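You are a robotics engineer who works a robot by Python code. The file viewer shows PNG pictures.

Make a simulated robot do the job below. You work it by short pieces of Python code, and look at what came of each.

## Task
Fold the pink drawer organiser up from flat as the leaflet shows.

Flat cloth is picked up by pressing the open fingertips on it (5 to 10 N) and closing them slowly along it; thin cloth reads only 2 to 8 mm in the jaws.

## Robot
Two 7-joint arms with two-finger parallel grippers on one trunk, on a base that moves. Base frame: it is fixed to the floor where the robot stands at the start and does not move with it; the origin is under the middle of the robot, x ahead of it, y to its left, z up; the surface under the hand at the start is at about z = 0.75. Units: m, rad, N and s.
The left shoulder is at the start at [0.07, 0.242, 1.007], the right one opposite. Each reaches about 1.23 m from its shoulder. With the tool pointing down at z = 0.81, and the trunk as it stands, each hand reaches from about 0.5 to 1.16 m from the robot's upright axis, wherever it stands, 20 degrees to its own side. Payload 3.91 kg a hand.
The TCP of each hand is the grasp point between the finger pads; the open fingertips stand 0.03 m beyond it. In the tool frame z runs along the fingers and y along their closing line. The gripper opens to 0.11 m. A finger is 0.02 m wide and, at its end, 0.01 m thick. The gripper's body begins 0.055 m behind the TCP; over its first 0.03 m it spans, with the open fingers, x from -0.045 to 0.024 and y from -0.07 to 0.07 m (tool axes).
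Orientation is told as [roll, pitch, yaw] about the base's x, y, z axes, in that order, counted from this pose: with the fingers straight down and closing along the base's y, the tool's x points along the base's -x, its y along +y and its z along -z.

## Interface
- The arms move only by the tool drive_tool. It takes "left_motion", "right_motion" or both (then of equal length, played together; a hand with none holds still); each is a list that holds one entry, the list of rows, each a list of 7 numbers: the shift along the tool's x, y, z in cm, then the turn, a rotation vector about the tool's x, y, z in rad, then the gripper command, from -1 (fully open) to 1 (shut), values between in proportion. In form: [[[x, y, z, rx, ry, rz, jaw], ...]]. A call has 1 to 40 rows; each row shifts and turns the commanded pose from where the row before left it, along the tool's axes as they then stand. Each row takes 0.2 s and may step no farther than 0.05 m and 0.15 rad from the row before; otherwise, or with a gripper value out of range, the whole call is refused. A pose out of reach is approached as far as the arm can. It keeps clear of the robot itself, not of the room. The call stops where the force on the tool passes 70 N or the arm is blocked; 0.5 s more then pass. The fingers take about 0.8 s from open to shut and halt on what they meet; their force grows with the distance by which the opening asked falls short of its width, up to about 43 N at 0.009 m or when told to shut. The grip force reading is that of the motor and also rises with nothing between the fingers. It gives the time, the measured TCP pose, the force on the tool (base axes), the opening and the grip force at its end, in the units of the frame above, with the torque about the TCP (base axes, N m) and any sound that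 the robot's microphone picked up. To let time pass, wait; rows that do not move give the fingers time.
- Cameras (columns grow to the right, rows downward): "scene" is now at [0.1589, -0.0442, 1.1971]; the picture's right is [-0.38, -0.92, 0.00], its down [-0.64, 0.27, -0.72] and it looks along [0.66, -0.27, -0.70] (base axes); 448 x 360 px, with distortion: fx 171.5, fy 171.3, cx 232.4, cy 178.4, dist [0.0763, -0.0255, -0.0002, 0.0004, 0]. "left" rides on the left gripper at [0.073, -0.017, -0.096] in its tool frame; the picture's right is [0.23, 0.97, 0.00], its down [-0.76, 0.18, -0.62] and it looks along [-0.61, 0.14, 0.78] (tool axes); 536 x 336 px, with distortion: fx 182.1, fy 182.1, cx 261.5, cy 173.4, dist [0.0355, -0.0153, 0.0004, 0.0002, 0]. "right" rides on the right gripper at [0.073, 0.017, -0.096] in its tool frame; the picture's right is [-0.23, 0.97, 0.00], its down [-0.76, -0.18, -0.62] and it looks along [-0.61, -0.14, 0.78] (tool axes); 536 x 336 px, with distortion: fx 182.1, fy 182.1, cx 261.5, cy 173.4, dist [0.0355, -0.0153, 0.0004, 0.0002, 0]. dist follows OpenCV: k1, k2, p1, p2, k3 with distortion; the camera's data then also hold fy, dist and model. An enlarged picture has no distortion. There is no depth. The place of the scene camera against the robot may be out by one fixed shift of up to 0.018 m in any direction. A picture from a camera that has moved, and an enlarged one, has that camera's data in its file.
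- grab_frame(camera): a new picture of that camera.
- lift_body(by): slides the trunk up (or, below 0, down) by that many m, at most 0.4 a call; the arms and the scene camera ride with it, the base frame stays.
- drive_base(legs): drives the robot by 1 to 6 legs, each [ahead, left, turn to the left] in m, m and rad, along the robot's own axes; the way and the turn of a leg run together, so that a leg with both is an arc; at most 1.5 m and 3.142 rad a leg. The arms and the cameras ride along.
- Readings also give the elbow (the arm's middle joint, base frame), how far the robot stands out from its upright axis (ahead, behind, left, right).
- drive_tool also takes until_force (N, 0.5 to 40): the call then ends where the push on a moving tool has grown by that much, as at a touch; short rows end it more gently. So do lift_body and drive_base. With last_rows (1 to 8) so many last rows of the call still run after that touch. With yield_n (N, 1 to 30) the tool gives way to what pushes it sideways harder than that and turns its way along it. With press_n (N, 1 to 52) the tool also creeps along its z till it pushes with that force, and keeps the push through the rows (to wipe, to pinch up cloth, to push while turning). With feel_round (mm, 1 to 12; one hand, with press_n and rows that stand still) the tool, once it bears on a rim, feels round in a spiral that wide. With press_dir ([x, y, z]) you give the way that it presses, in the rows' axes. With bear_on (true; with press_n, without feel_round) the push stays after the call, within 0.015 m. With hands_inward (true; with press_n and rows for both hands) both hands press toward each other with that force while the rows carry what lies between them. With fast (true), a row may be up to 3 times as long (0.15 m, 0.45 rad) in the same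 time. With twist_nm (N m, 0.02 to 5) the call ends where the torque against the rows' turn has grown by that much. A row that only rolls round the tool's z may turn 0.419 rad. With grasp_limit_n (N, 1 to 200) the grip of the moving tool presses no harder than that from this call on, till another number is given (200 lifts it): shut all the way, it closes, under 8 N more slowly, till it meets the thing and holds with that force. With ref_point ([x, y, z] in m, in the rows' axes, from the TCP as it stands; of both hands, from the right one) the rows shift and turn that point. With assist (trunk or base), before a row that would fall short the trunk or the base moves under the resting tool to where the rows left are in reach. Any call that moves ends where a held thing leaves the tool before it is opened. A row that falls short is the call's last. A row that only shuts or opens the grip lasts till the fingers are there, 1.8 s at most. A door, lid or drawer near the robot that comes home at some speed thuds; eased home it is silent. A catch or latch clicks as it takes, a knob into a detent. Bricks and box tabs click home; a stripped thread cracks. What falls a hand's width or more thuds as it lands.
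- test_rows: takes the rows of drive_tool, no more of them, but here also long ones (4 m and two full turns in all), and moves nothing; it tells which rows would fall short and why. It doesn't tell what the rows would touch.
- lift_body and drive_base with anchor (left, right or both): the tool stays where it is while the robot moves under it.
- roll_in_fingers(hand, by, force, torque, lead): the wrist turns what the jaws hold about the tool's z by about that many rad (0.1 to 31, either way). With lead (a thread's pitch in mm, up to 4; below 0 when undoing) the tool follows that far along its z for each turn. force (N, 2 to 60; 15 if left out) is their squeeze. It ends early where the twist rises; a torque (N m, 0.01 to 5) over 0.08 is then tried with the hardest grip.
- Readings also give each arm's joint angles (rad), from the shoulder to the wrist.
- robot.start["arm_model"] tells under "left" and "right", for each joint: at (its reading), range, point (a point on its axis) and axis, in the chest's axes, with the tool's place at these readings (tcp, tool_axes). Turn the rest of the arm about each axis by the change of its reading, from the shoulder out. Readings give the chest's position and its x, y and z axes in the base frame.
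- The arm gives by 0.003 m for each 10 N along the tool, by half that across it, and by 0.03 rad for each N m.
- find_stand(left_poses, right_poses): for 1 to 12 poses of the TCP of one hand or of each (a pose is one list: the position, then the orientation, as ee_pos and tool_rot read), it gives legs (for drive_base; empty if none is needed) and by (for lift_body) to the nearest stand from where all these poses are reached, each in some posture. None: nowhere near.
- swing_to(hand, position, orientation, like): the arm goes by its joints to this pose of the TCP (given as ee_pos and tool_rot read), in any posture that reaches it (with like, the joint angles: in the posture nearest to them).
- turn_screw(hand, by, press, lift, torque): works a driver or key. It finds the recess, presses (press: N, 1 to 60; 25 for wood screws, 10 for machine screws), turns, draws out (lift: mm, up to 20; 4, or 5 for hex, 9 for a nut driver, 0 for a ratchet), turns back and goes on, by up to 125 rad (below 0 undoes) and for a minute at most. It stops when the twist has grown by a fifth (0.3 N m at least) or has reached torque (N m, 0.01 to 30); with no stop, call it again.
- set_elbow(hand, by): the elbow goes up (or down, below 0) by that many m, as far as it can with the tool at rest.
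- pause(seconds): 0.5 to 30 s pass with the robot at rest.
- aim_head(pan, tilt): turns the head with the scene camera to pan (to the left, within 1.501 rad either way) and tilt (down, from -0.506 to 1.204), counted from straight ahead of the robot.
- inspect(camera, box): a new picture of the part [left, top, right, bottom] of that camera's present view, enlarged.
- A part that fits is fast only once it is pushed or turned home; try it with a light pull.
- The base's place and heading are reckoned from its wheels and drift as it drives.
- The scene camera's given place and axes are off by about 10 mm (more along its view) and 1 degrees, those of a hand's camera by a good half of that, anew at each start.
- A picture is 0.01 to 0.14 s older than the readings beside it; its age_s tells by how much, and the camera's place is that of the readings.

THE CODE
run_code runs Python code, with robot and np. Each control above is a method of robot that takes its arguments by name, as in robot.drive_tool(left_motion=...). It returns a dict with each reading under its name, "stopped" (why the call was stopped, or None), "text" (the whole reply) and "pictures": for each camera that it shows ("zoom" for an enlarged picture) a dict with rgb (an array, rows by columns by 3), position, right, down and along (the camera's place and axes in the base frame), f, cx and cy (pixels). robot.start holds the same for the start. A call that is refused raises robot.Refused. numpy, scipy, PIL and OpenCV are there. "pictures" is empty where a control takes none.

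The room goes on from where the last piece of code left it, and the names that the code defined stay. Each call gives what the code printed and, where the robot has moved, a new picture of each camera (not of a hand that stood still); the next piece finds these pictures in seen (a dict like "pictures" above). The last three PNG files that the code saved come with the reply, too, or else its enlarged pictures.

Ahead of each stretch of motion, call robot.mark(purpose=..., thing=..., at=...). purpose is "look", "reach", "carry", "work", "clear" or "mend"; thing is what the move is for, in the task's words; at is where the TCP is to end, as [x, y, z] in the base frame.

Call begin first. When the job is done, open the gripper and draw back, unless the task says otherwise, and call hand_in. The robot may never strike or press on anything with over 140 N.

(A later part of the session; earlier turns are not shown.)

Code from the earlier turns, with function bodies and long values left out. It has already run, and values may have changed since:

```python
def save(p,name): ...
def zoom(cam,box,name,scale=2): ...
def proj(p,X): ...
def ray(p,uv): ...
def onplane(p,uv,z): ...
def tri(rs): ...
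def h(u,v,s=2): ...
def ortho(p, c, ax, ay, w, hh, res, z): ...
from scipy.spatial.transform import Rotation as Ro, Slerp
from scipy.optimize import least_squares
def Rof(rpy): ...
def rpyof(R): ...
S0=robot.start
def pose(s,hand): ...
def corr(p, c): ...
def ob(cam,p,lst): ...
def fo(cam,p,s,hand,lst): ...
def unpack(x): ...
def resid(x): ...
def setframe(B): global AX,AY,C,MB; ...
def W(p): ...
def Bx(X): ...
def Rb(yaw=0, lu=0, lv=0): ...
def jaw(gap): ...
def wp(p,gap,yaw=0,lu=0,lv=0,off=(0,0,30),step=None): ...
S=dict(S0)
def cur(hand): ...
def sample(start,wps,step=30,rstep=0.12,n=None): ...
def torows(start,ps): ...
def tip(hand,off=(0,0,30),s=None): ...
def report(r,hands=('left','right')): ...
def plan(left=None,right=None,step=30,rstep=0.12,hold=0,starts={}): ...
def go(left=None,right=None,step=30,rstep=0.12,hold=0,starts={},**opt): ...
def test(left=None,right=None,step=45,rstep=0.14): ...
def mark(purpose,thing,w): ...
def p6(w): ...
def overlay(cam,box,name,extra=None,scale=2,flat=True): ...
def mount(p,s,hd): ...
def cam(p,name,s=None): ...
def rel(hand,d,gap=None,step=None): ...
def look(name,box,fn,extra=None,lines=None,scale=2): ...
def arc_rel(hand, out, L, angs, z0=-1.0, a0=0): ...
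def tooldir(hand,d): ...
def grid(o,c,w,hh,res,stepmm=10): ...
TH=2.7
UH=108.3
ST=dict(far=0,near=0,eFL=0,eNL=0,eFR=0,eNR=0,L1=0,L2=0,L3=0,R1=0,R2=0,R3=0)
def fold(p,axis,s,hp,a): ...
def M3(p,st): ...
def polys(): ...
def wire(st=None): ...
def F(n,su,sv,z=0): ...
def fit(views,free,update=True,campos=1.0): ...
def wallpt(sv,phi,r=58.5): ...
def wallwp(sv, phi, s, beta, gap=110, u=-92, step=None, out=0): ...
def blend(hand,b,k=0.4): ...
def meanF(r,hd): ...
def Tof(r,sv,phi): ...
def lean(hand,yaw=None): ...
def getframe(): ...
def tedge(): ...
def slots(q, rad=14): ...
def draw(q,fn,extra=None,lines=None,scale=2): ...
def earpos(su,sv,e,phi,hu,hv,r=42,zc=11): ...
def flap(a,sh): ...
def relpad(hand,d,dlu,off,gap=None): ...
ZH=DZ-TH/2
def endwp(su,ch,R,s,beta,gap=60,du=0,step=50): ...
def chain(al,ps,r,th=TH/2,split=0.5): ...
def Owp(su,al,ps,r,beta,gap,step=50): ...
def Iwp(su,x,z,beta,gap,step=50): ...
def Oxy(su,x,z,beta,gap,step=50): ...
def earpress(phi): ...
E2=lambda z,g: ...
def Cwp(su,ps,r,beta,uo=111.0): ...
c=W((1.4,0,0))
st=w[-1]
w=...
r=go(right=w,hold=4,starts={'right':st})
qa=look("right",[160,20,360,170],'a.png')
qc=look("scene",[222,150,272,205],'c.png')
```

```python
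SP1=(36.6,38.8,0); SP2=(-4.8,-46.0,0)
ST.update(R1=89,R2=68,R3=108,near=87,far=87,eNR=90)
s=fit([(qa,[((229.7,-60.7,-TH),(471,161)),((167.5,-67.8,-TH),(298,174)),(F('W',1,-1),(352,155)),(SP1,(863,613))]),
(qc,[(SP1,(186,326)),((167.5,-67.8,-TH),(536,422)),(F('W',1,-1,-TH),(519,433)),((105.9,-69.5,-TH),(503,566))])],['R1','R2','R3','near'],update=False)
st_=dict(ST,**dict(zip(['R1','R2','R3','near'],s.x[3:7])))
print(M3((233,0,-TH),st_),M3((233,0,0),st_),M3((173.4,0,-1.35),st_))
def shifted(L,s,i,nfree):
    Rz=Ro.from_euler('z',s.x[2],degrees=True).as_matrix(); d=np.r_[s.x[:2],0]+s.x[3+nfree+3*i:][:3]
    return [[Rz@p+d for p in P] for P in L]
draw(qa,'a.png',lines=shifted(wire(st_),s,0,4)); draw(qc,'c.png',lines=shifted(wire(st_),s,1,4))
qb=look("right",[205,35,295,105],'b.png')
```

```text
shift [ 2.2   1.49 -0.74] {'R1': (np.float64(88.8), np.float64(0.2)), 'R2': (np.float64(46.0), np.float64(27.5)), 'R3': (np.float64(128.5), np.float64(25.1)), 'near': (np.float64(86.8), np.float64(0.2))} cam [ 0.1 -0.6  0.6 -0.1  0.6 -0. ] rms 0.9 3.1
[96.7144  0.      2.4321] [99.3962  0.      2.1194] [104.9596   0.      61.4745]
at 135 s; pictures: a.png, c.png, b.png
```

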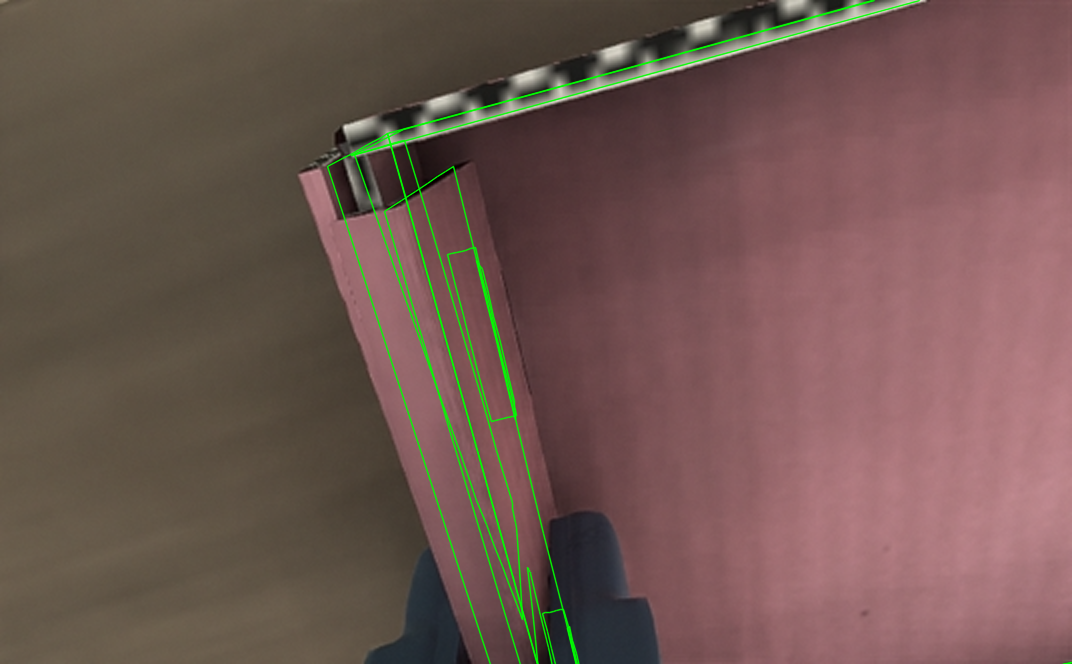

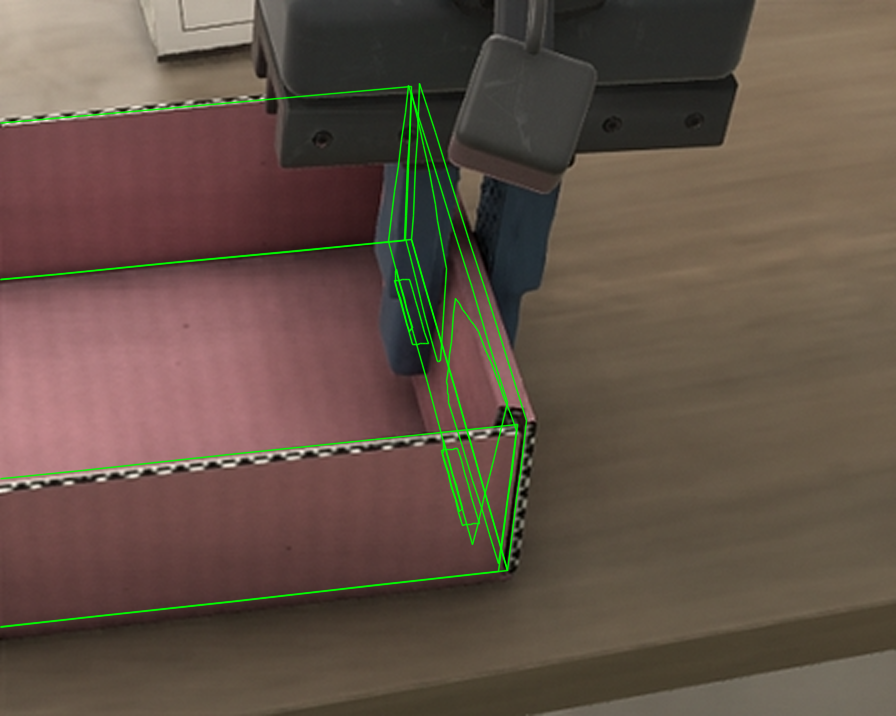

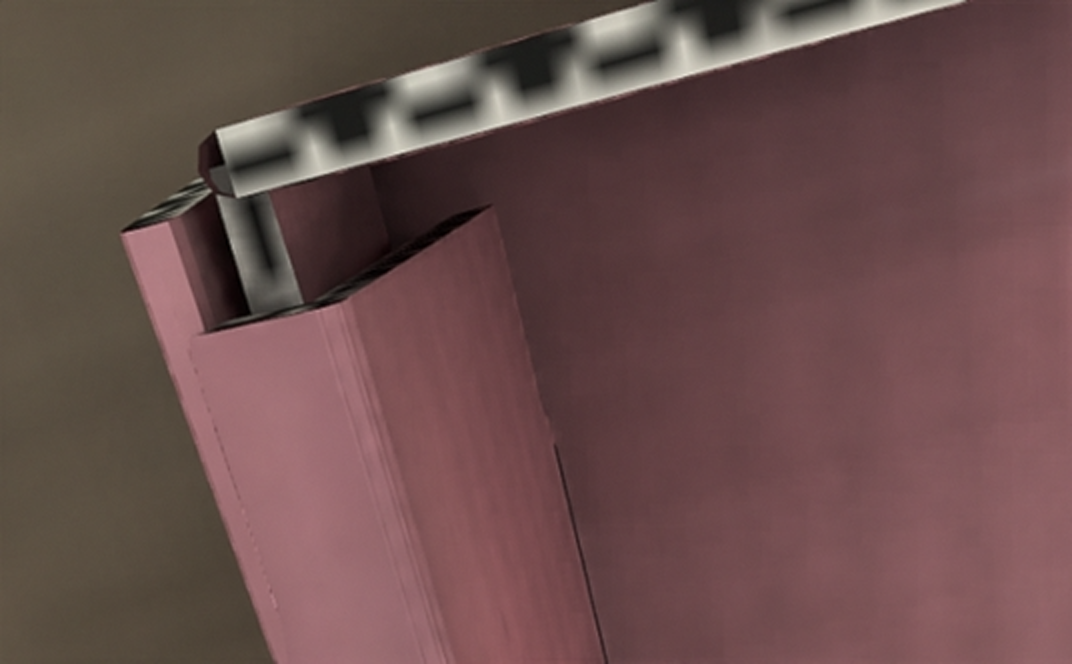

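```python
c=W((1.8,0.8,0)); setframe([c[0],c[1],c[2],getframe()[3]-np.radians(0.5)])
r=go(right=[rel('right',(0,0,0),gap=0)],hold=3,grasp_limit_n=28); print(meanF(r,'left'),meanF(r,'right'),r['right_torque'])
qb=look("right",[205,35,295,105],'b.png')
qa=look("right",[160,20,360,170],'a.png')
qc=look("scene",[222,150,272,205],'c.png')
```

```text
t 136.5 stopped: None
  left tip [-111.6   -0.    44. ] rot [-0.2 -0.  90.3] F [-1.6  0.2  7.6] gap 0.0021 0.2
  right tip [104.9   0.5  19.2] rot [3.  0.1 0.3] F [ 3.4 -0.7 -1.5] gap 0.0106 25.1
   > left_mean force: [-0.36, 0.69, 7.9]
   > right_mean force: [-0.91, -2.67, -0.16]
   > right joints allow a turn about the tool's z of: [4.712, -1.222]
[-0.5821 -0.5165  7.9   ] [ 2.811  -0.2356 -0.16  ] [-0.33, 0.14, 0.03]
at 137 s; pictures: scene, b.png, a.png, c.png
```

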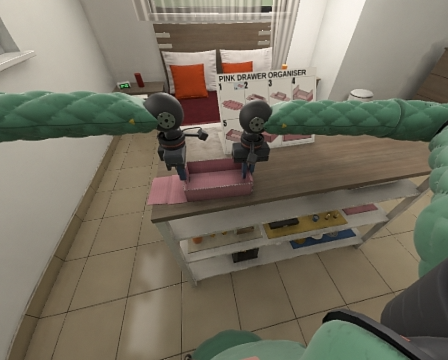

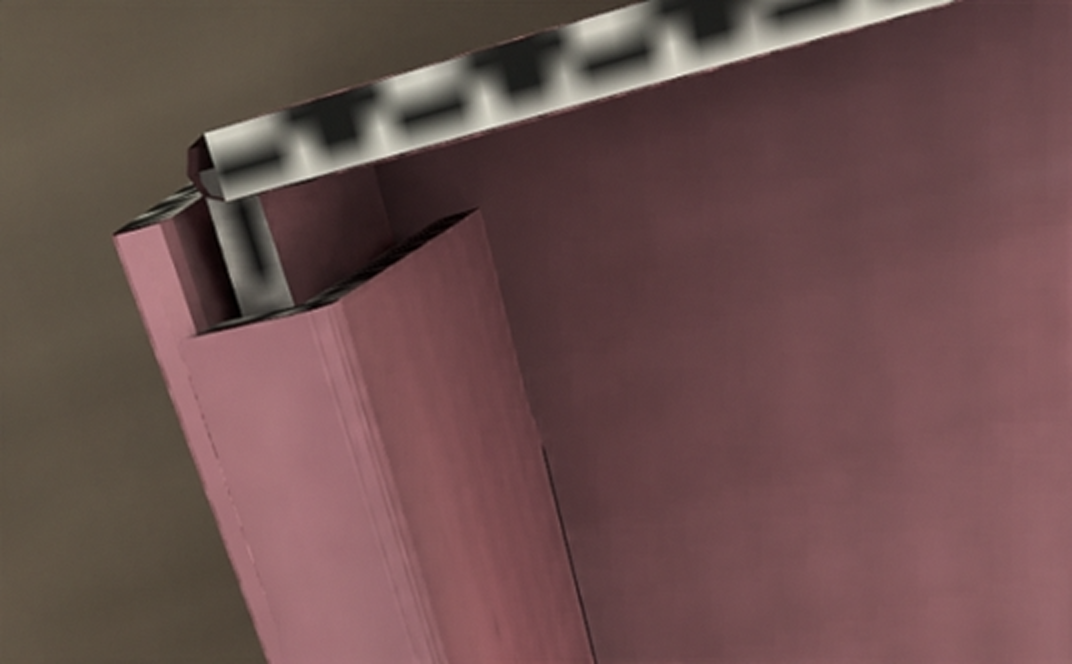

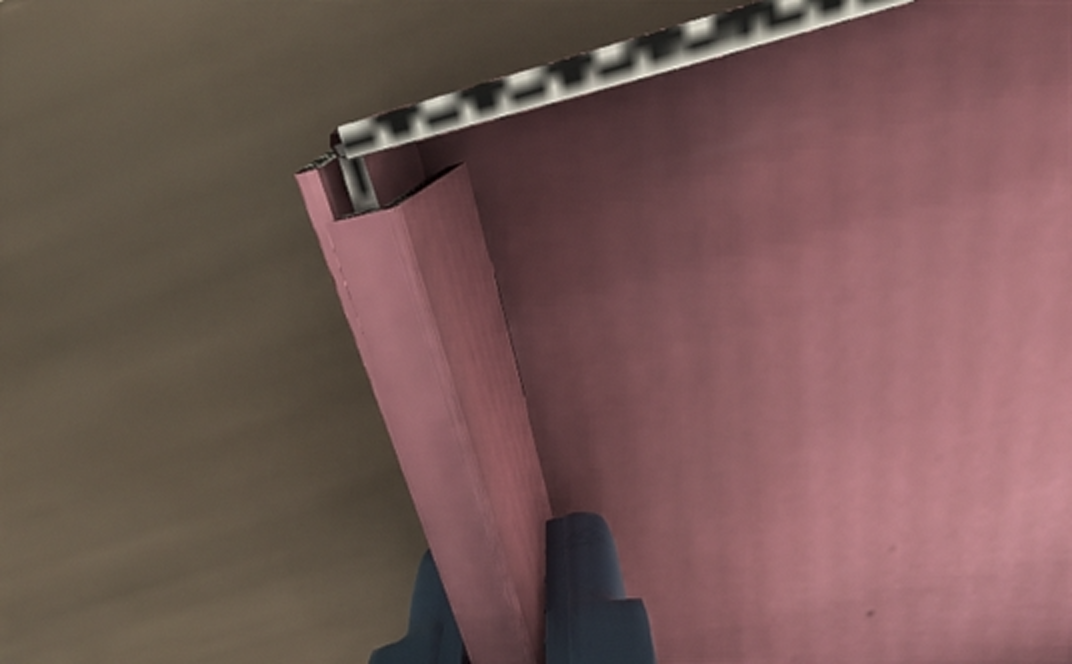

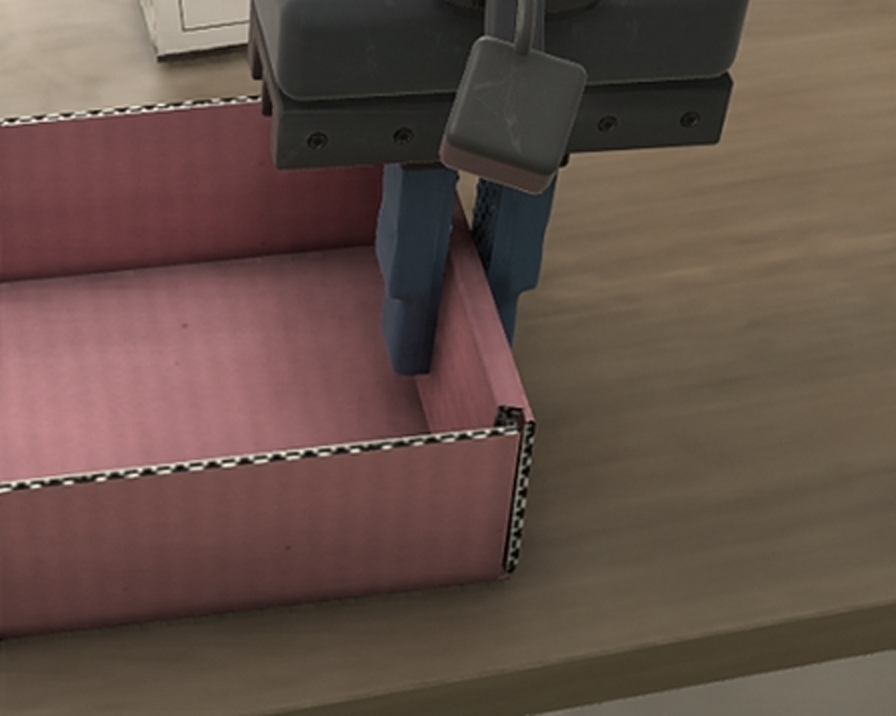

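```python
r=go(right=[relpad('right',(0,0,0),b,(0,0,9)) for b in (-1.2,-2.5,-3.7)],hold=4); print(meanF(r,'left'),meanF(r,'right'),r['right_torque'])
qb=look("right",[205,35,295,105],'b.png')
qa=look("right",[160,20,360,170],'a.png')
qc=look("scene",[222,150,272,205],'c.png')
```

```text
t 138.0 stopped: None
  left tip [-111.7   -0.    44. ] rot [-0.2 -0.  90.3] F [-2.1 -0.2  7.5] gap 0.002 0.1
  right tip [105.2   1.   18.9] rot [-0.   0.2  0.3] F [3.8 1.2 0. ] gap 0.0084 24.9
   > left_mean force: [-0.37, 1.49, 7.51]
   > right_mean force: [-0.3, -3.54, 0.01]
   > right joints allow a turn about the tool's z of: [4.712, -1.222]
[-1.3559 -0.7202  7.51  ] [3.5071 0.5671 0.01  ] [-0.11, 0.06, -0.17]
at 138 s; pictures: scene, right, b.png, a.png, c.png
```

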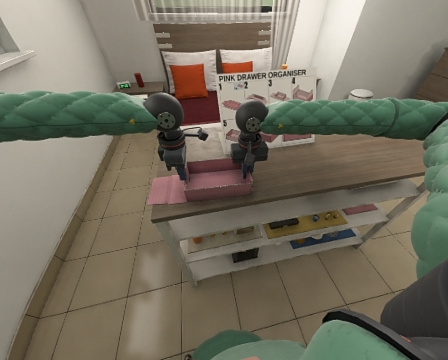

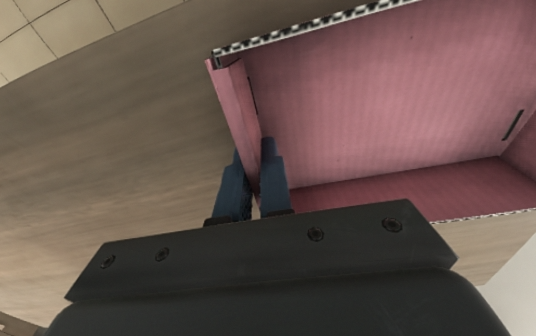

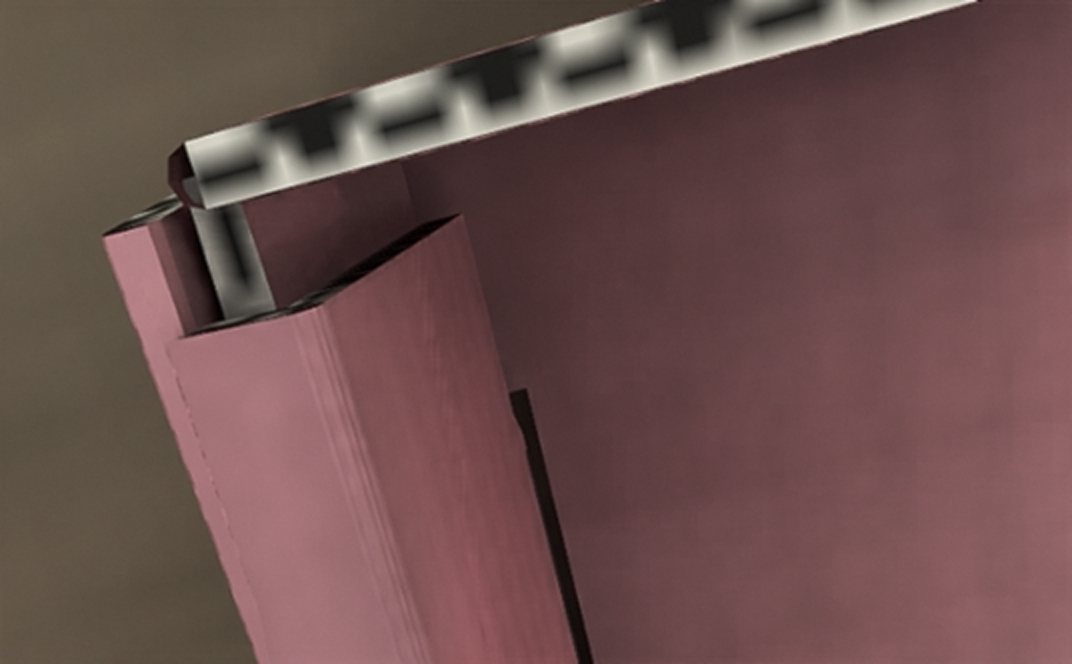

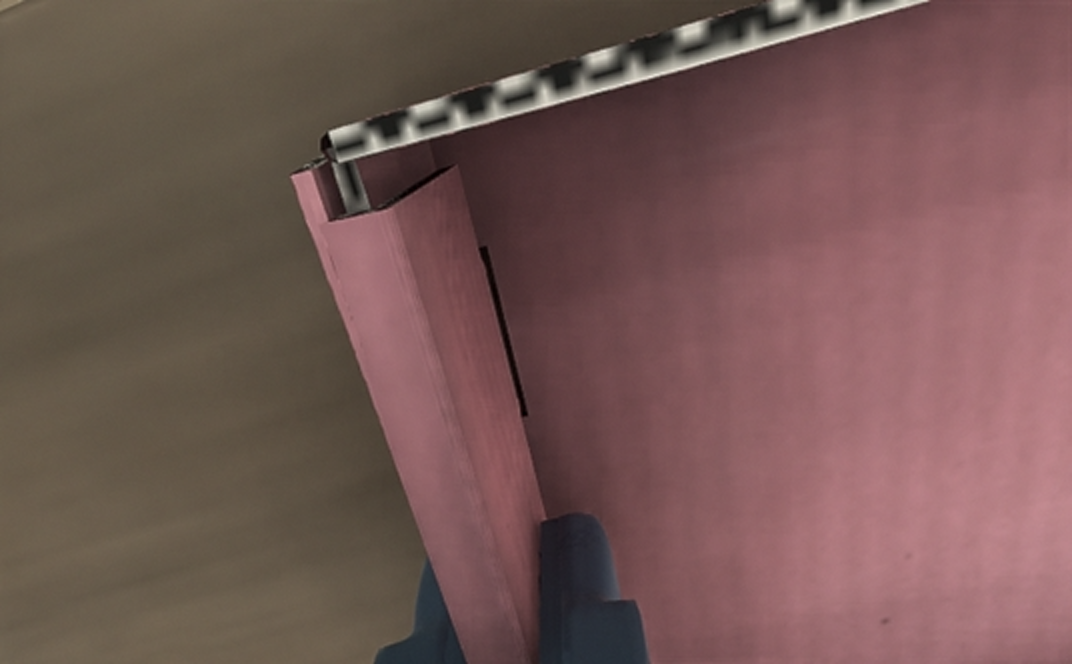

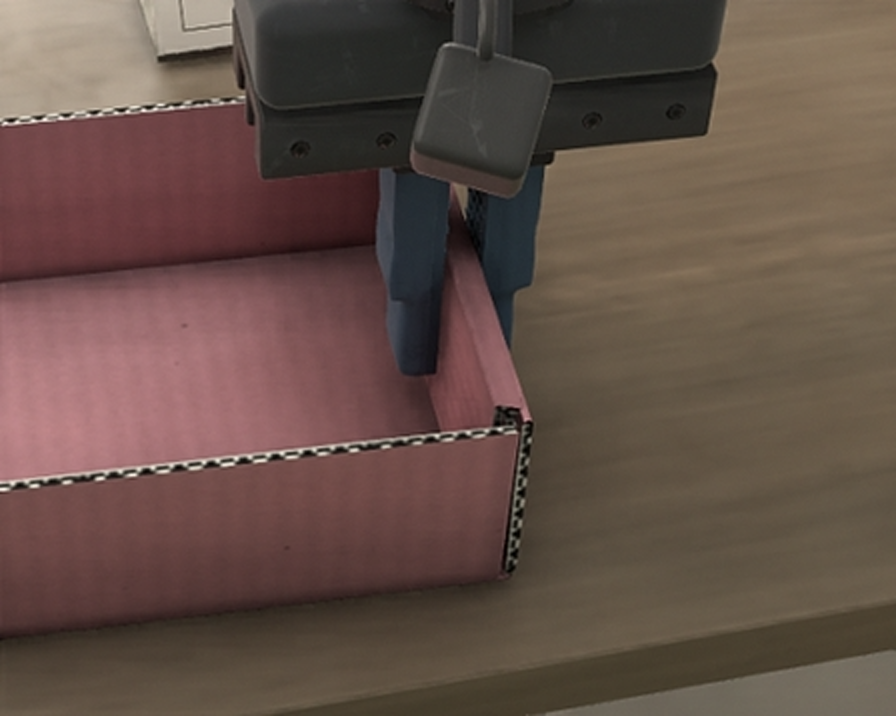

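```python
r=go(right=[rel('right',(0.3,0,z),step=50) for z in (0,0,-1.5,-3,-4.5,-6,-7.5)],hold=3,grasp_limit_n=9); print(meanF(r,'left'),meanF(r,'right'),r['right_torque'])
qb=look("right",[205,35,295,105],'b.png')
qa=look("right",[160,20,360,170],'a.png')
qc=look("scene",[222,150,272,205],'c.png')
```

```text
t 140.1 stopped: None
  left tip [-111.7    0.    43.9] rot [-0.2 -0.1 90.3] F [-1.   0.4  8.1] gap 0.0021 0.1
  right tip [104.8   0.8  17.4] rot [-0.   0.2  0.3] F [ 3.  -1.3 13.3] gap 0.0095 10.7
   > left_mean force: [0.16, 1.01, 7.54]
   > right_mean force: [-2.6, -1.8, 13.74]
   > right joints allow a turn about the tool's z of: [4.712, -1.222]
   > heard: click, click
[-1.0187 -0.0896  7.54  ] [ 2.3766 -2.0861 13.74  ] [-0.05, 0.01, 0.01]
at 140 s; pictures: scene, b.png, a.png, c.png
```

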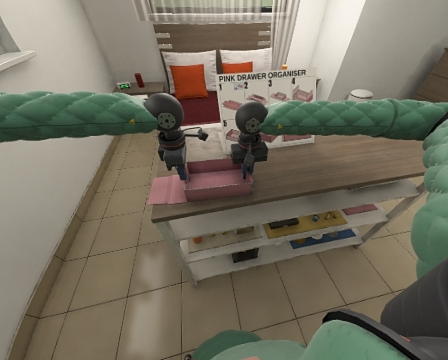

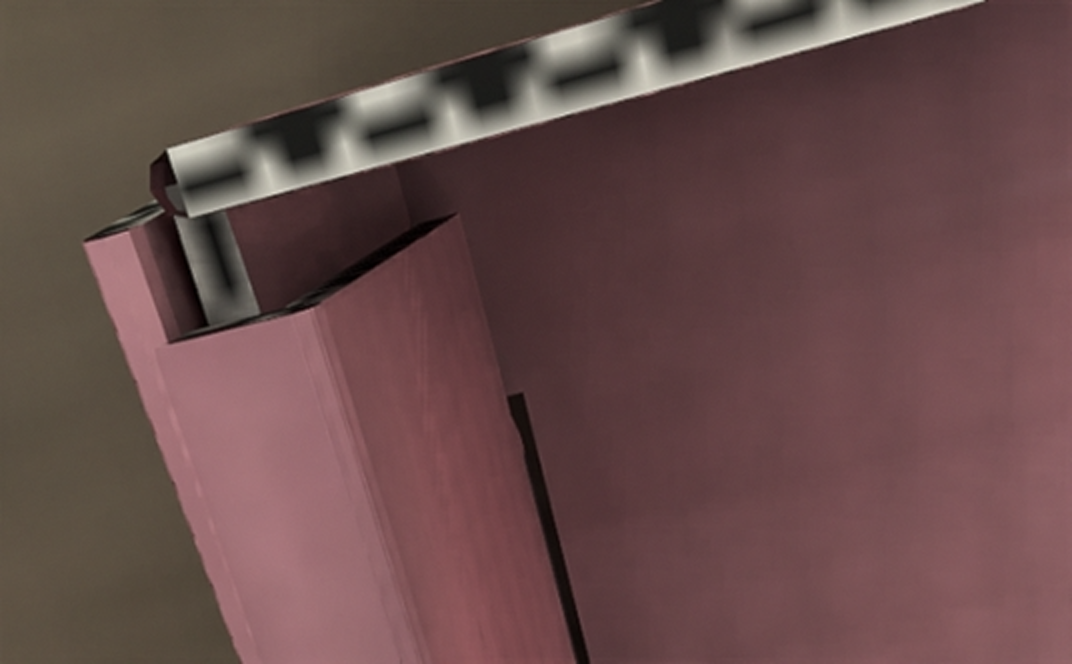

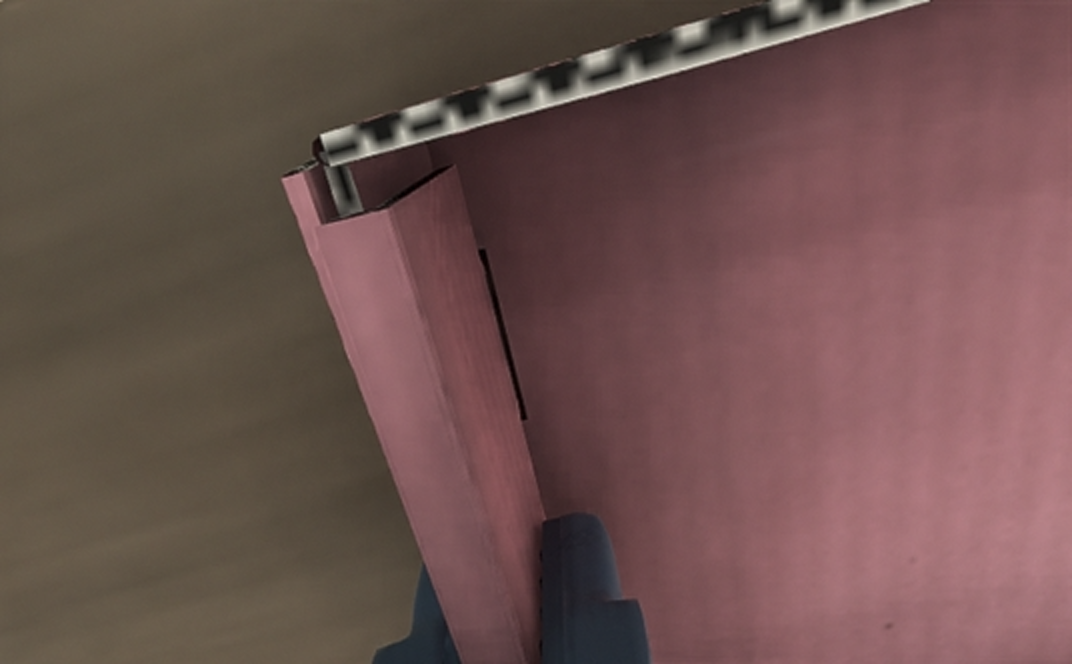

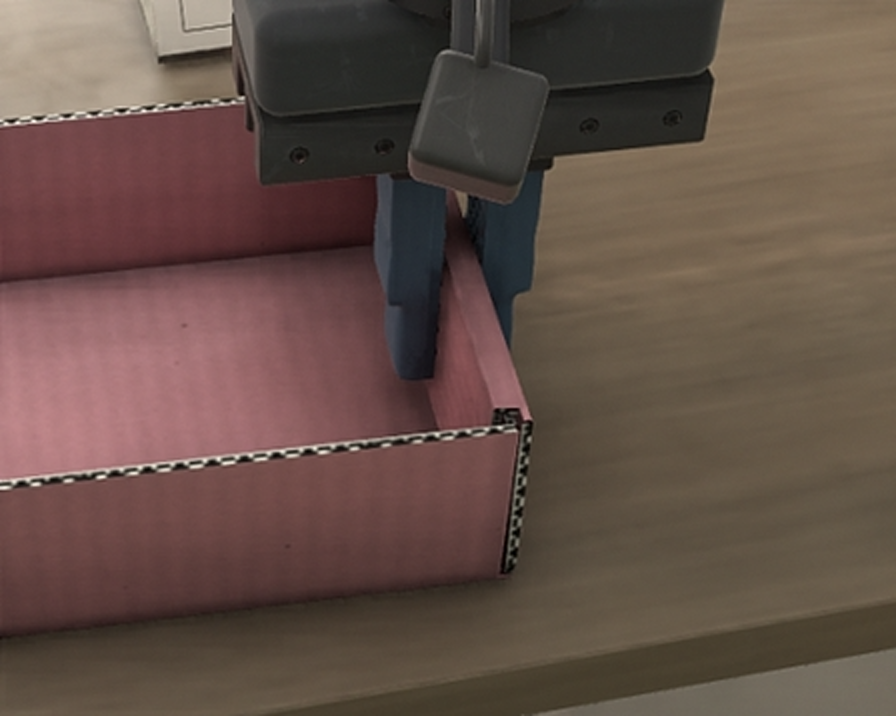

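```python
qs=look("scene",None,'a.png')
ql=cam(S0['pictures']['left'],'left',S0); draw(ql,'b.png')
print(S['left_elbow'],S['stands out']); tedge()
```

```text
[0.5682, 0.4409, 1.0734] [0.674, 0.27, 0.515, 0.8]
front edge v at u=-92,-60,0,106: [np.float64(-108.9), np.float64(-106.7), np.float64(-102.4), np.float64(-94.9)]  left edge u at v=-50,0,50: [np.float64(-215.0), np.float64(-218.6), np.float64(-222.2)]
at 140 s; pictures: a.png, b.png
```

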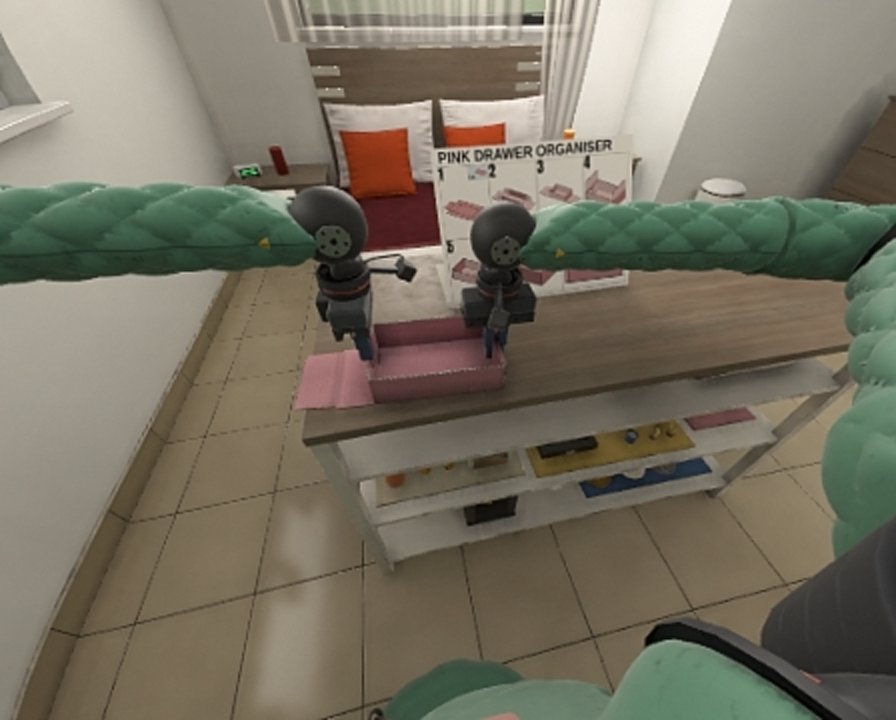

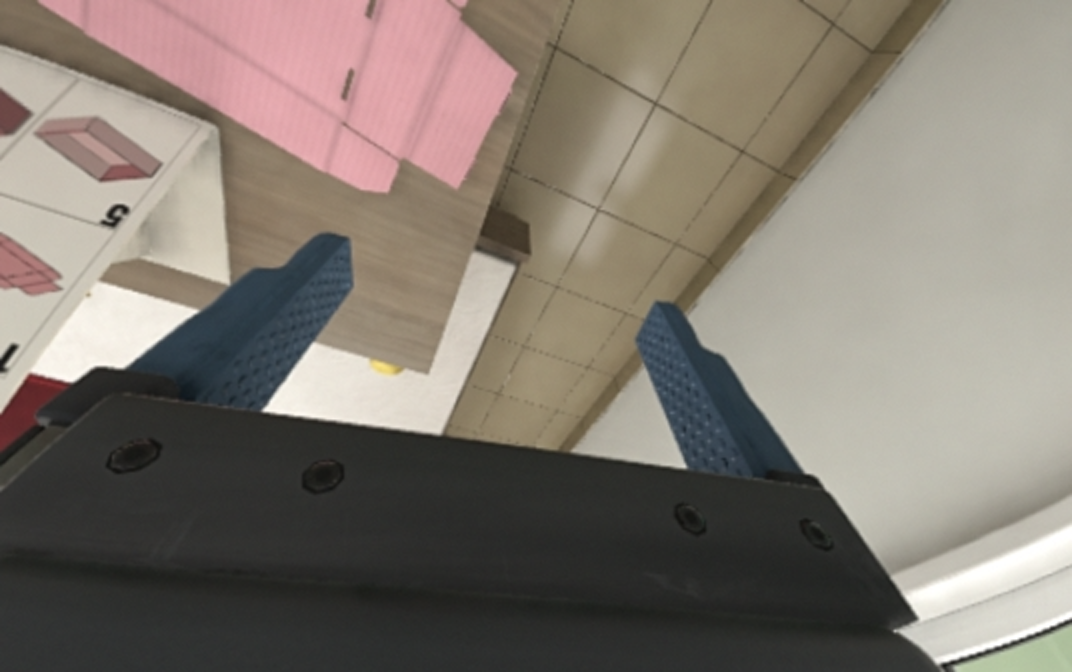

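```python
Wl=[onplane(qs,h(*uv),0) for uv in [(78,636),(125,522),(165,438),(228,303)]]+[onplane(ql,h(*uv),0) for uv in [(872,52),(785,172),(708,260)]]
for X in Wl: print(X.round(3))
k_,b_=np.polyfit([X[0] for X in Wl],[X[1] for X in Wl],1); print(k_,b_)
def onwall(q,uv,d=0):
    o,dr=ray(q,h(*uv)); t=(k_*o[0]+b_-d-o[1])/(dr[1]-k_*dr[0]); return o+t*dr
print('sill',onwall(qs,(42,103)),onwall(qs,(70,101),0.06),onwall(qs,(0,128),0.06),onwall(ql,(1000,575),0.06))
AM=S0['arm_model']
def fk(hand,q):
    M=AM[hand]; P=[np.array(p) for p in M['point']]+[np.array(M['tcp'])]; A=[np.array(a) for a in M['axis']]; T=np.array(M['tool_axes']).T
    for i in range(7):
        R=Ro.from_rotvec(A[i]/np.linalg.norm(A[i])*(q[i]-M['at'][i])).as_matrix()
        for j in range(i+1,8): P[j]=P[i]+R@(P[j]-P[i])
        for j in range(i+1,7): A[j]=R@A[j]
        T=R@T
    Cx=np.array(S['chest axes']).T; return [np.array(S['chest position'])+Cx@p for p in P],Cx@T
def follow(hand,ps,q0):
    q=np.array(q0); out=[]; off=pose(S,hand)[0]-fk(hand,q)[0][-1]
    for p in ps:
        qp=q.copy()
        def rs(x):
            P,T=fk(hand,x); return np.r_[(P[-1]+off-p['t'])*100,Ro.from_matrix(T.T@p['R']).as_rotvec()*30,(x-qp)*0.3]
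        rg=np.array(AM[hand]['range']); q=least_squares(rs,np.clip(q,rg[:,0]+1e-4,rg[:,1]-1e-4),bounds=rg.T).x; out.append((q.copy(),fk(hand,q)[0][3]))
    return out
KB=lambda gap,s=0,t=10: (0,-(gap/2+t),30-s)   # back of the left hand's leading finger
def Kedge(ch,R,s,beta,gap=0,out=0,step=50):
    a=np.radians(ch); return wp((-(UH+out+R*np.cos(a)),0,ZH+R*np.sin(a)),gap,lu=-beta,off=KB(gap,s),step=step)
wl=[wp((-111.5,0,66),2,yaw=90,step=14),wp((-135,0,78),0,yaw=78,lu=-3),wp((-215,0,55),0,yaw=30,lu=-20),wp((-252,0,12),0,yaw=2,lu=-32),Kedge(-0.64,121.4,12,33,out=9,step=15)]
for q_,e_ in follow('left',sample(cur('left'),wl,40,0.145),S['left_joint angles'])[::3]+follow('left',wl,S['left_joint angles'])[-1:]: print(q_.round(2),e_.round(3),round(k_*e_[0]+b_-e_[1],3))
test(left=wl)
```

```text
[0.705 0.835 0.   ]
[1.005 0.793 0.   ]
[1.321 0.736 0.   ]
[2.223 0.575 0.   ]
[0.41 0.88 0.  ]
[0.702 0.849 0.   ]
[1.002 0.777 0.   ]
-0.17152618949516152 0.9583201899567954
sill [1.8826 0.6354 0.9823] [1.9051 0.5715 0.9784] [1.5728 0.6285 0.9795] [0.9754 0.731  0.9945]
[ 1.72  0.44 -1.68  2.04 -1.47  1.47 -0.23] [0.568 0.442 1.08 ] 0.419
[ 1.72  0.51 -1.64  2.06 -1.44  1.46 -0.49] [0.553 0.475 1.079] 0.388
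[ 1.66  0.63 -1.6   2.1  -1.46  1.38 -0.92] [0.526 0.532 1.048] 0.336
[ 1.59  0.73 -1.56  2.1  -1.42  1.31 -1.39] [0.494 0.58  1.015] 0.294
[ 1.48  0.83 -1.51  2.09 -1.38  1.21 -1.89] [0.458 0.62  0.976] 0.26
[ 1.39  0.88 -1.48  2.07 -1.34  1.14 -2.26] [0.435 0.639 0.943] 0.245
[ 1.35  0.87 -1.47  2.07 -1.37  1.12 -2.28] [0.436 0.635 0.929] 0.249
18 every row is in reach
at 140 s; pictures: scene
```

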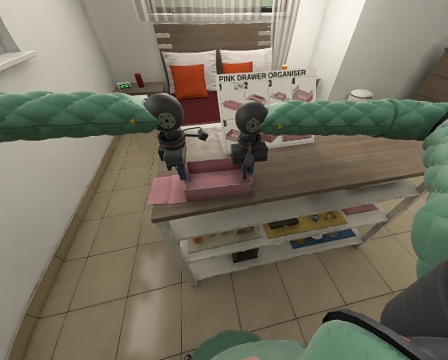

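```python
st=cur('right'); st['t']=st['t']+MB@np.array([-0.0003,0.0003,-0.0045])
w=[wp((104.8,0.5,16),20),wp((103.5,0.5,16),32),wp((97,0,12),46),wp((90,0,7),58),wp((87,0,3.5),58)]
mark("reach","pink drawer organiser: floor, to hold it down",w[-1])
r=go(right=w,hold=1,starts={'right':st},grasp_limit_n=200)
mark("work","pink drawer organiser: hold the floor down",wp((87,0,1.5),58))
r=go(right=[rel('right',(0,0,-3))],hold=2,press_n=18,bear_on=True)
qb=look("right",[130,20,400,230],'b.png')
qc=look("scene",[165,135,275,210],'c.png')
qa=look("left",[120,40,420,230],'a.png')
```

```text
t 141.7 stopped: None
  left tip [-111.8    0.1   43.7] rot [-0.2 -0.1 90.3] F [-0.9  0.1  6.3] gap 0.0013 0.2
  right tip [87.1 -1.5  2.9] rot [-0.1  0.1  0.3] F [-0.2  0.7  0.9] gap 0.0588 0.1
   > right joints allow a turn about the tool's z of: [4.712, -1.222]
t 142.5 stopped: None
  left tip [-111.8    0.    43.8] rot [-0.2 -0.1 90.2] F [-2.2  0.3  7.5] gap 0.0019 0.0
  right tip [86.6 -2.2  0.6] rot [ 0.8 -0.2  0.3] F [ 3.2 -0.6 20.3] gap 0.0578 0.1
   > left_mean force: [1.7, 1.58, 6.43]
   > right_mean force: [-0.75, -2.77, 20.64]
   > right joints allow a turn about the tool's z of: [4.712, -1.222]
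at 143 s; pictures: scene, right, b.png, c.png, a.png
```

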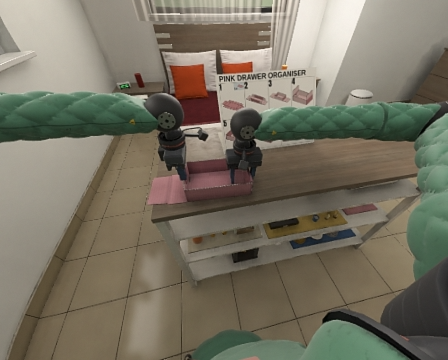

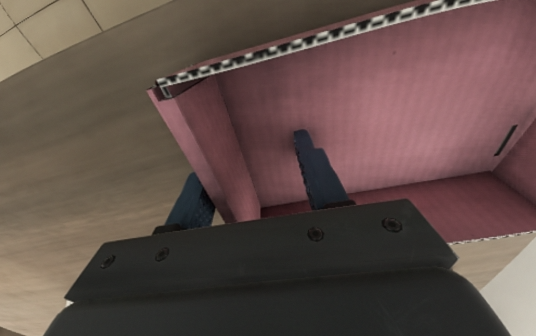

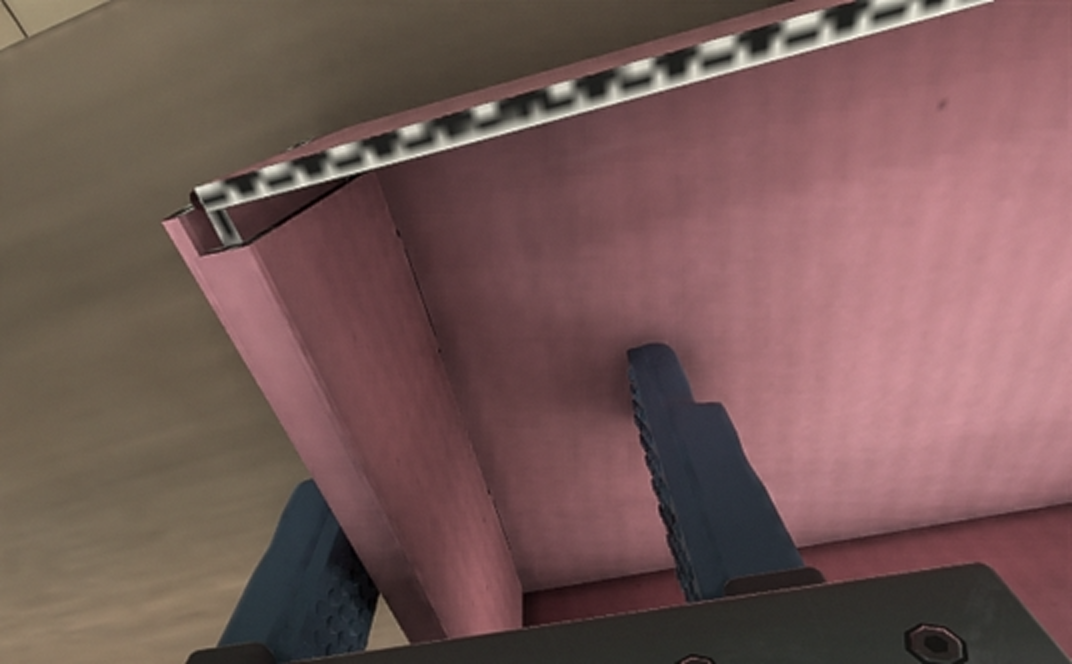

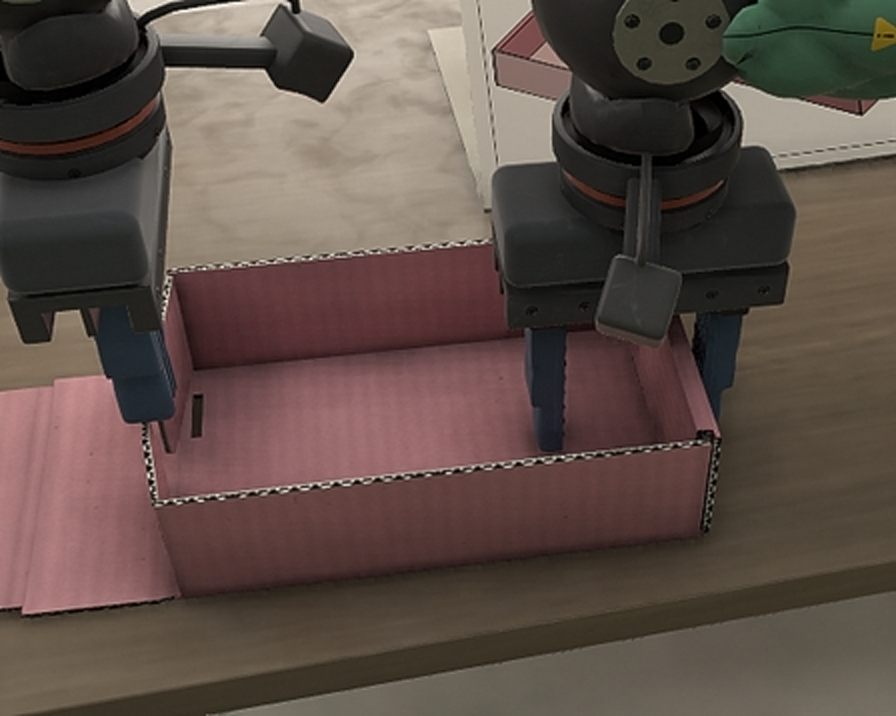

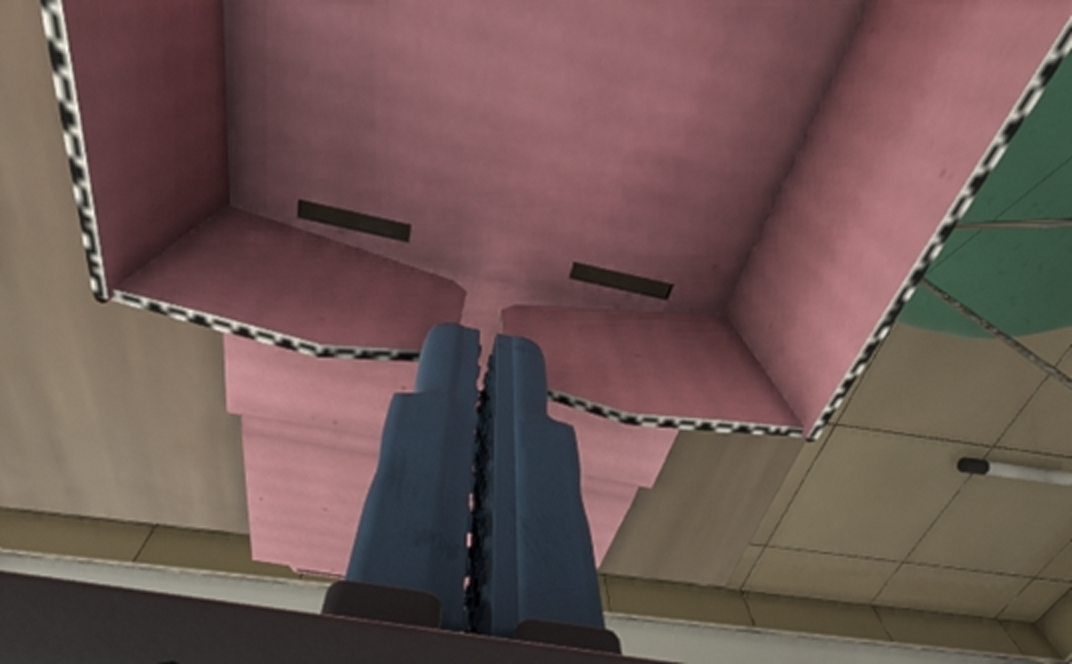

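```python
ST.update(R1=88.5,R2=88,R3=90,eFR=90,eNR=90)
s=fit([(qa,[(F('so',-1,1),(298,208)),(F('si',-1,1),(410,234)),(F('si',-1,-1),(571,270)),(F('so',-1,-1),(672,292)),(F('W',-1,1),(107,295)),(F('W',-1,-1),(807,434)),(F('I',-1,1),(252,558)),(F('E',-1,1),(227,412))]),
(qc,[(F('so',-1,1),(198,394)),(F('si',-1,1),(196,437)),(F('E',-1,1),(54,380)),(F('E',-1,-1),(21,614)),(F('W',-1,1),(169,273)),(F('W',1,-1,-TH),(707,444))])],['far','near'])
tedge()
stl=cur('left'); stl['t']=stl['t']+np.array([0,0,-0.002])
wl=[wp((-111.5,0,48),3,yaw=90,step=7),wp((-113,0,66),3,yaw=90,step=18),wp((-135,0,76),0,yaw=78,lu=-3),wp((-215,0,55),0,yaw=30,lu=-20),wp((-252,0,12),0,yaw=2,lu=-32),Kedge(-0.64,121.4,12,33,out=10,step=15)]
mark("reach","pink drawer organiser: under the left end flap",wl[-1])
r=go(left=wl,step=40,rstep=0.14,starts={'left':stl})
print(tip('left',KB(0,12)),tip('left',KB(0,0,8)),S['left_elbow'])
qa=look("left",None,'a.png',lines=wire())
qb=look("right",None,'b.png',lines=wire())
qc=look("scene",[140,135,270,215],'c.png',lines=wire())
```

```text
shift [0.21 0.98 0.11] {'far': (np.float64(87.3), np.float64(0.4)), 'near': (np.float64(87.4), np.float64(0.5))} cam [ 1.1 -0.4  0.3 -1.1  0.4 -0.6] rms 1.37 3.8
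front edge v at u=-92,-60,0,106: [np.float64(-109.7), np.float64(-107.5), np.float64(-103.4), np.float64(-96.1)]  left edge u at v=-50,0,50: [np.float64(-215.3), np.float64(-218.8), np.float64(-222.4)]
t 146.3 stopped: None
  left tip [-243.1   -3.1  -16.2] rot [-33.1   0.    0.5] F [0.  0.3 0.9] gap 0.0 33.2
  right tip [86.2 -3.4  0.8] rot [0.7 0.  0.3] F [ 4.8 -1.3 17.7] gap 0.0577 0.1
   > left joints allow a turn about the tool's z of: [0.698, -5.934]
[-241.2826   -3.0307   -0.6784] [-236.4122   -3.0592  -11.8265] [0.4386, 0.6342, 0.9341]
at 146 s; pictures: scene, left, a.png, b.png, c.png
```

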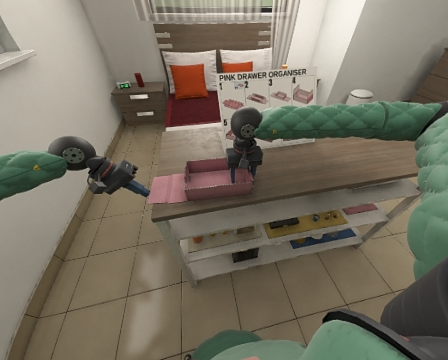

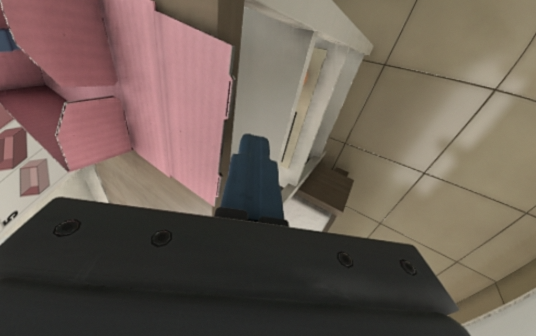

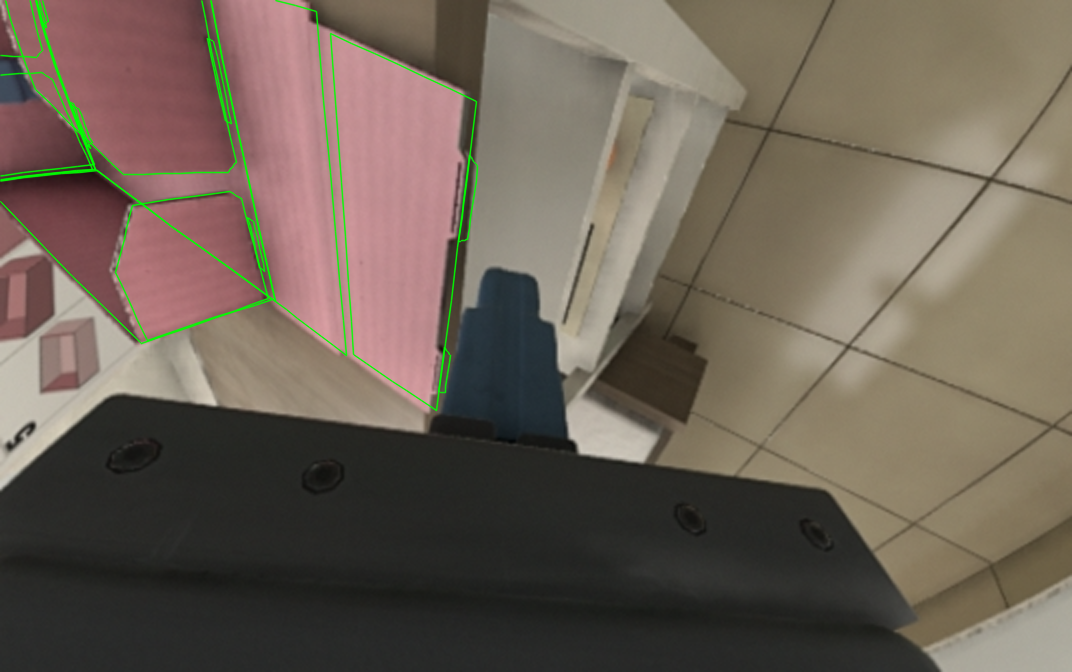

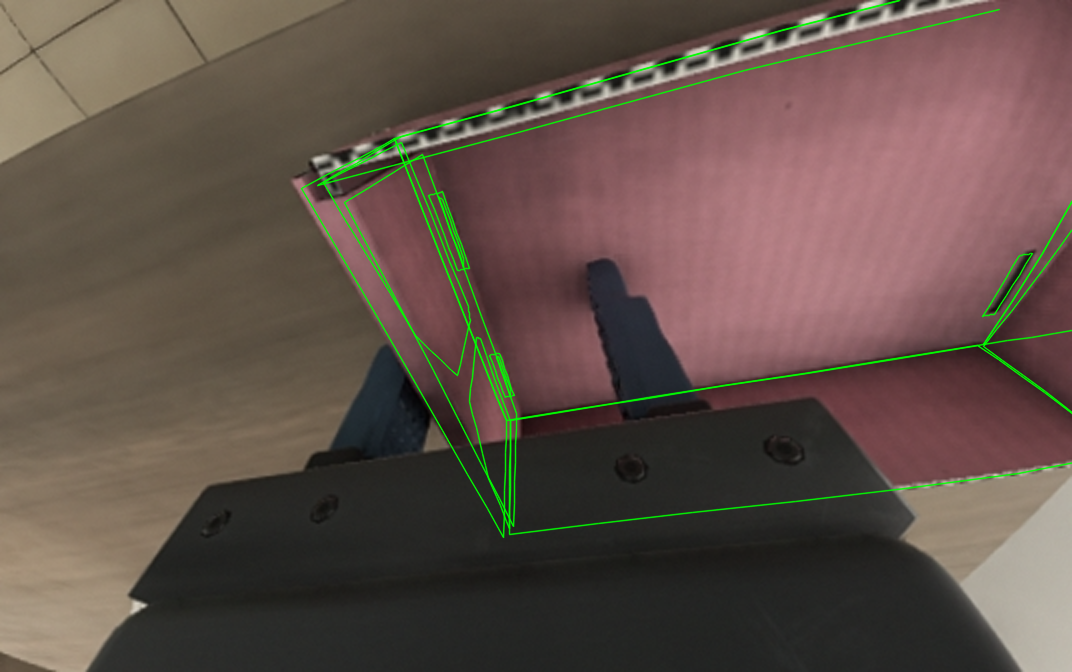

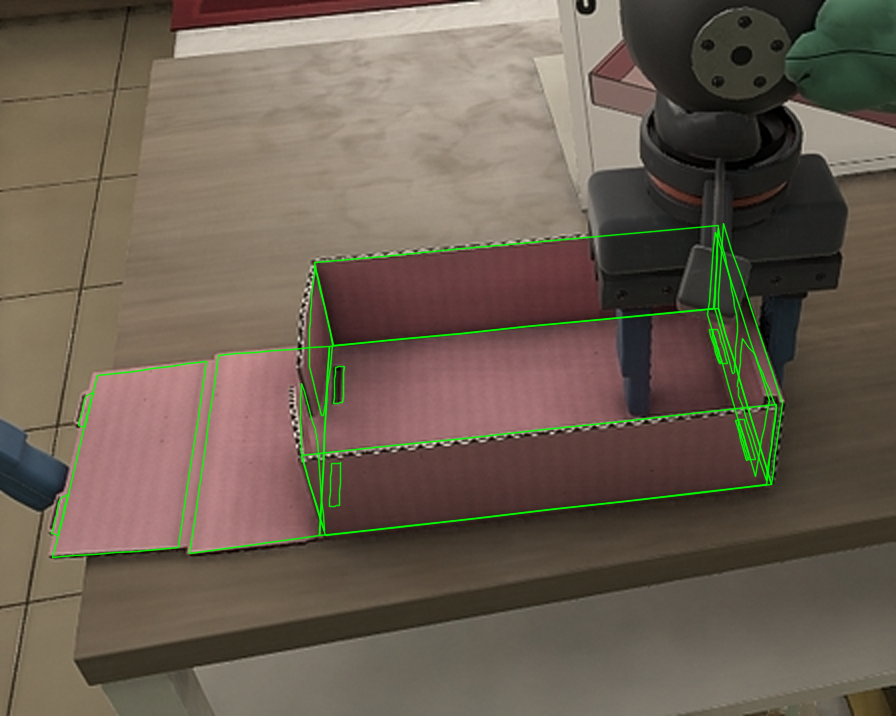

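```python
qa=look("left",[30,0,330,215],'a.png')
```

```text
at 146 s; pictures: a.png
```

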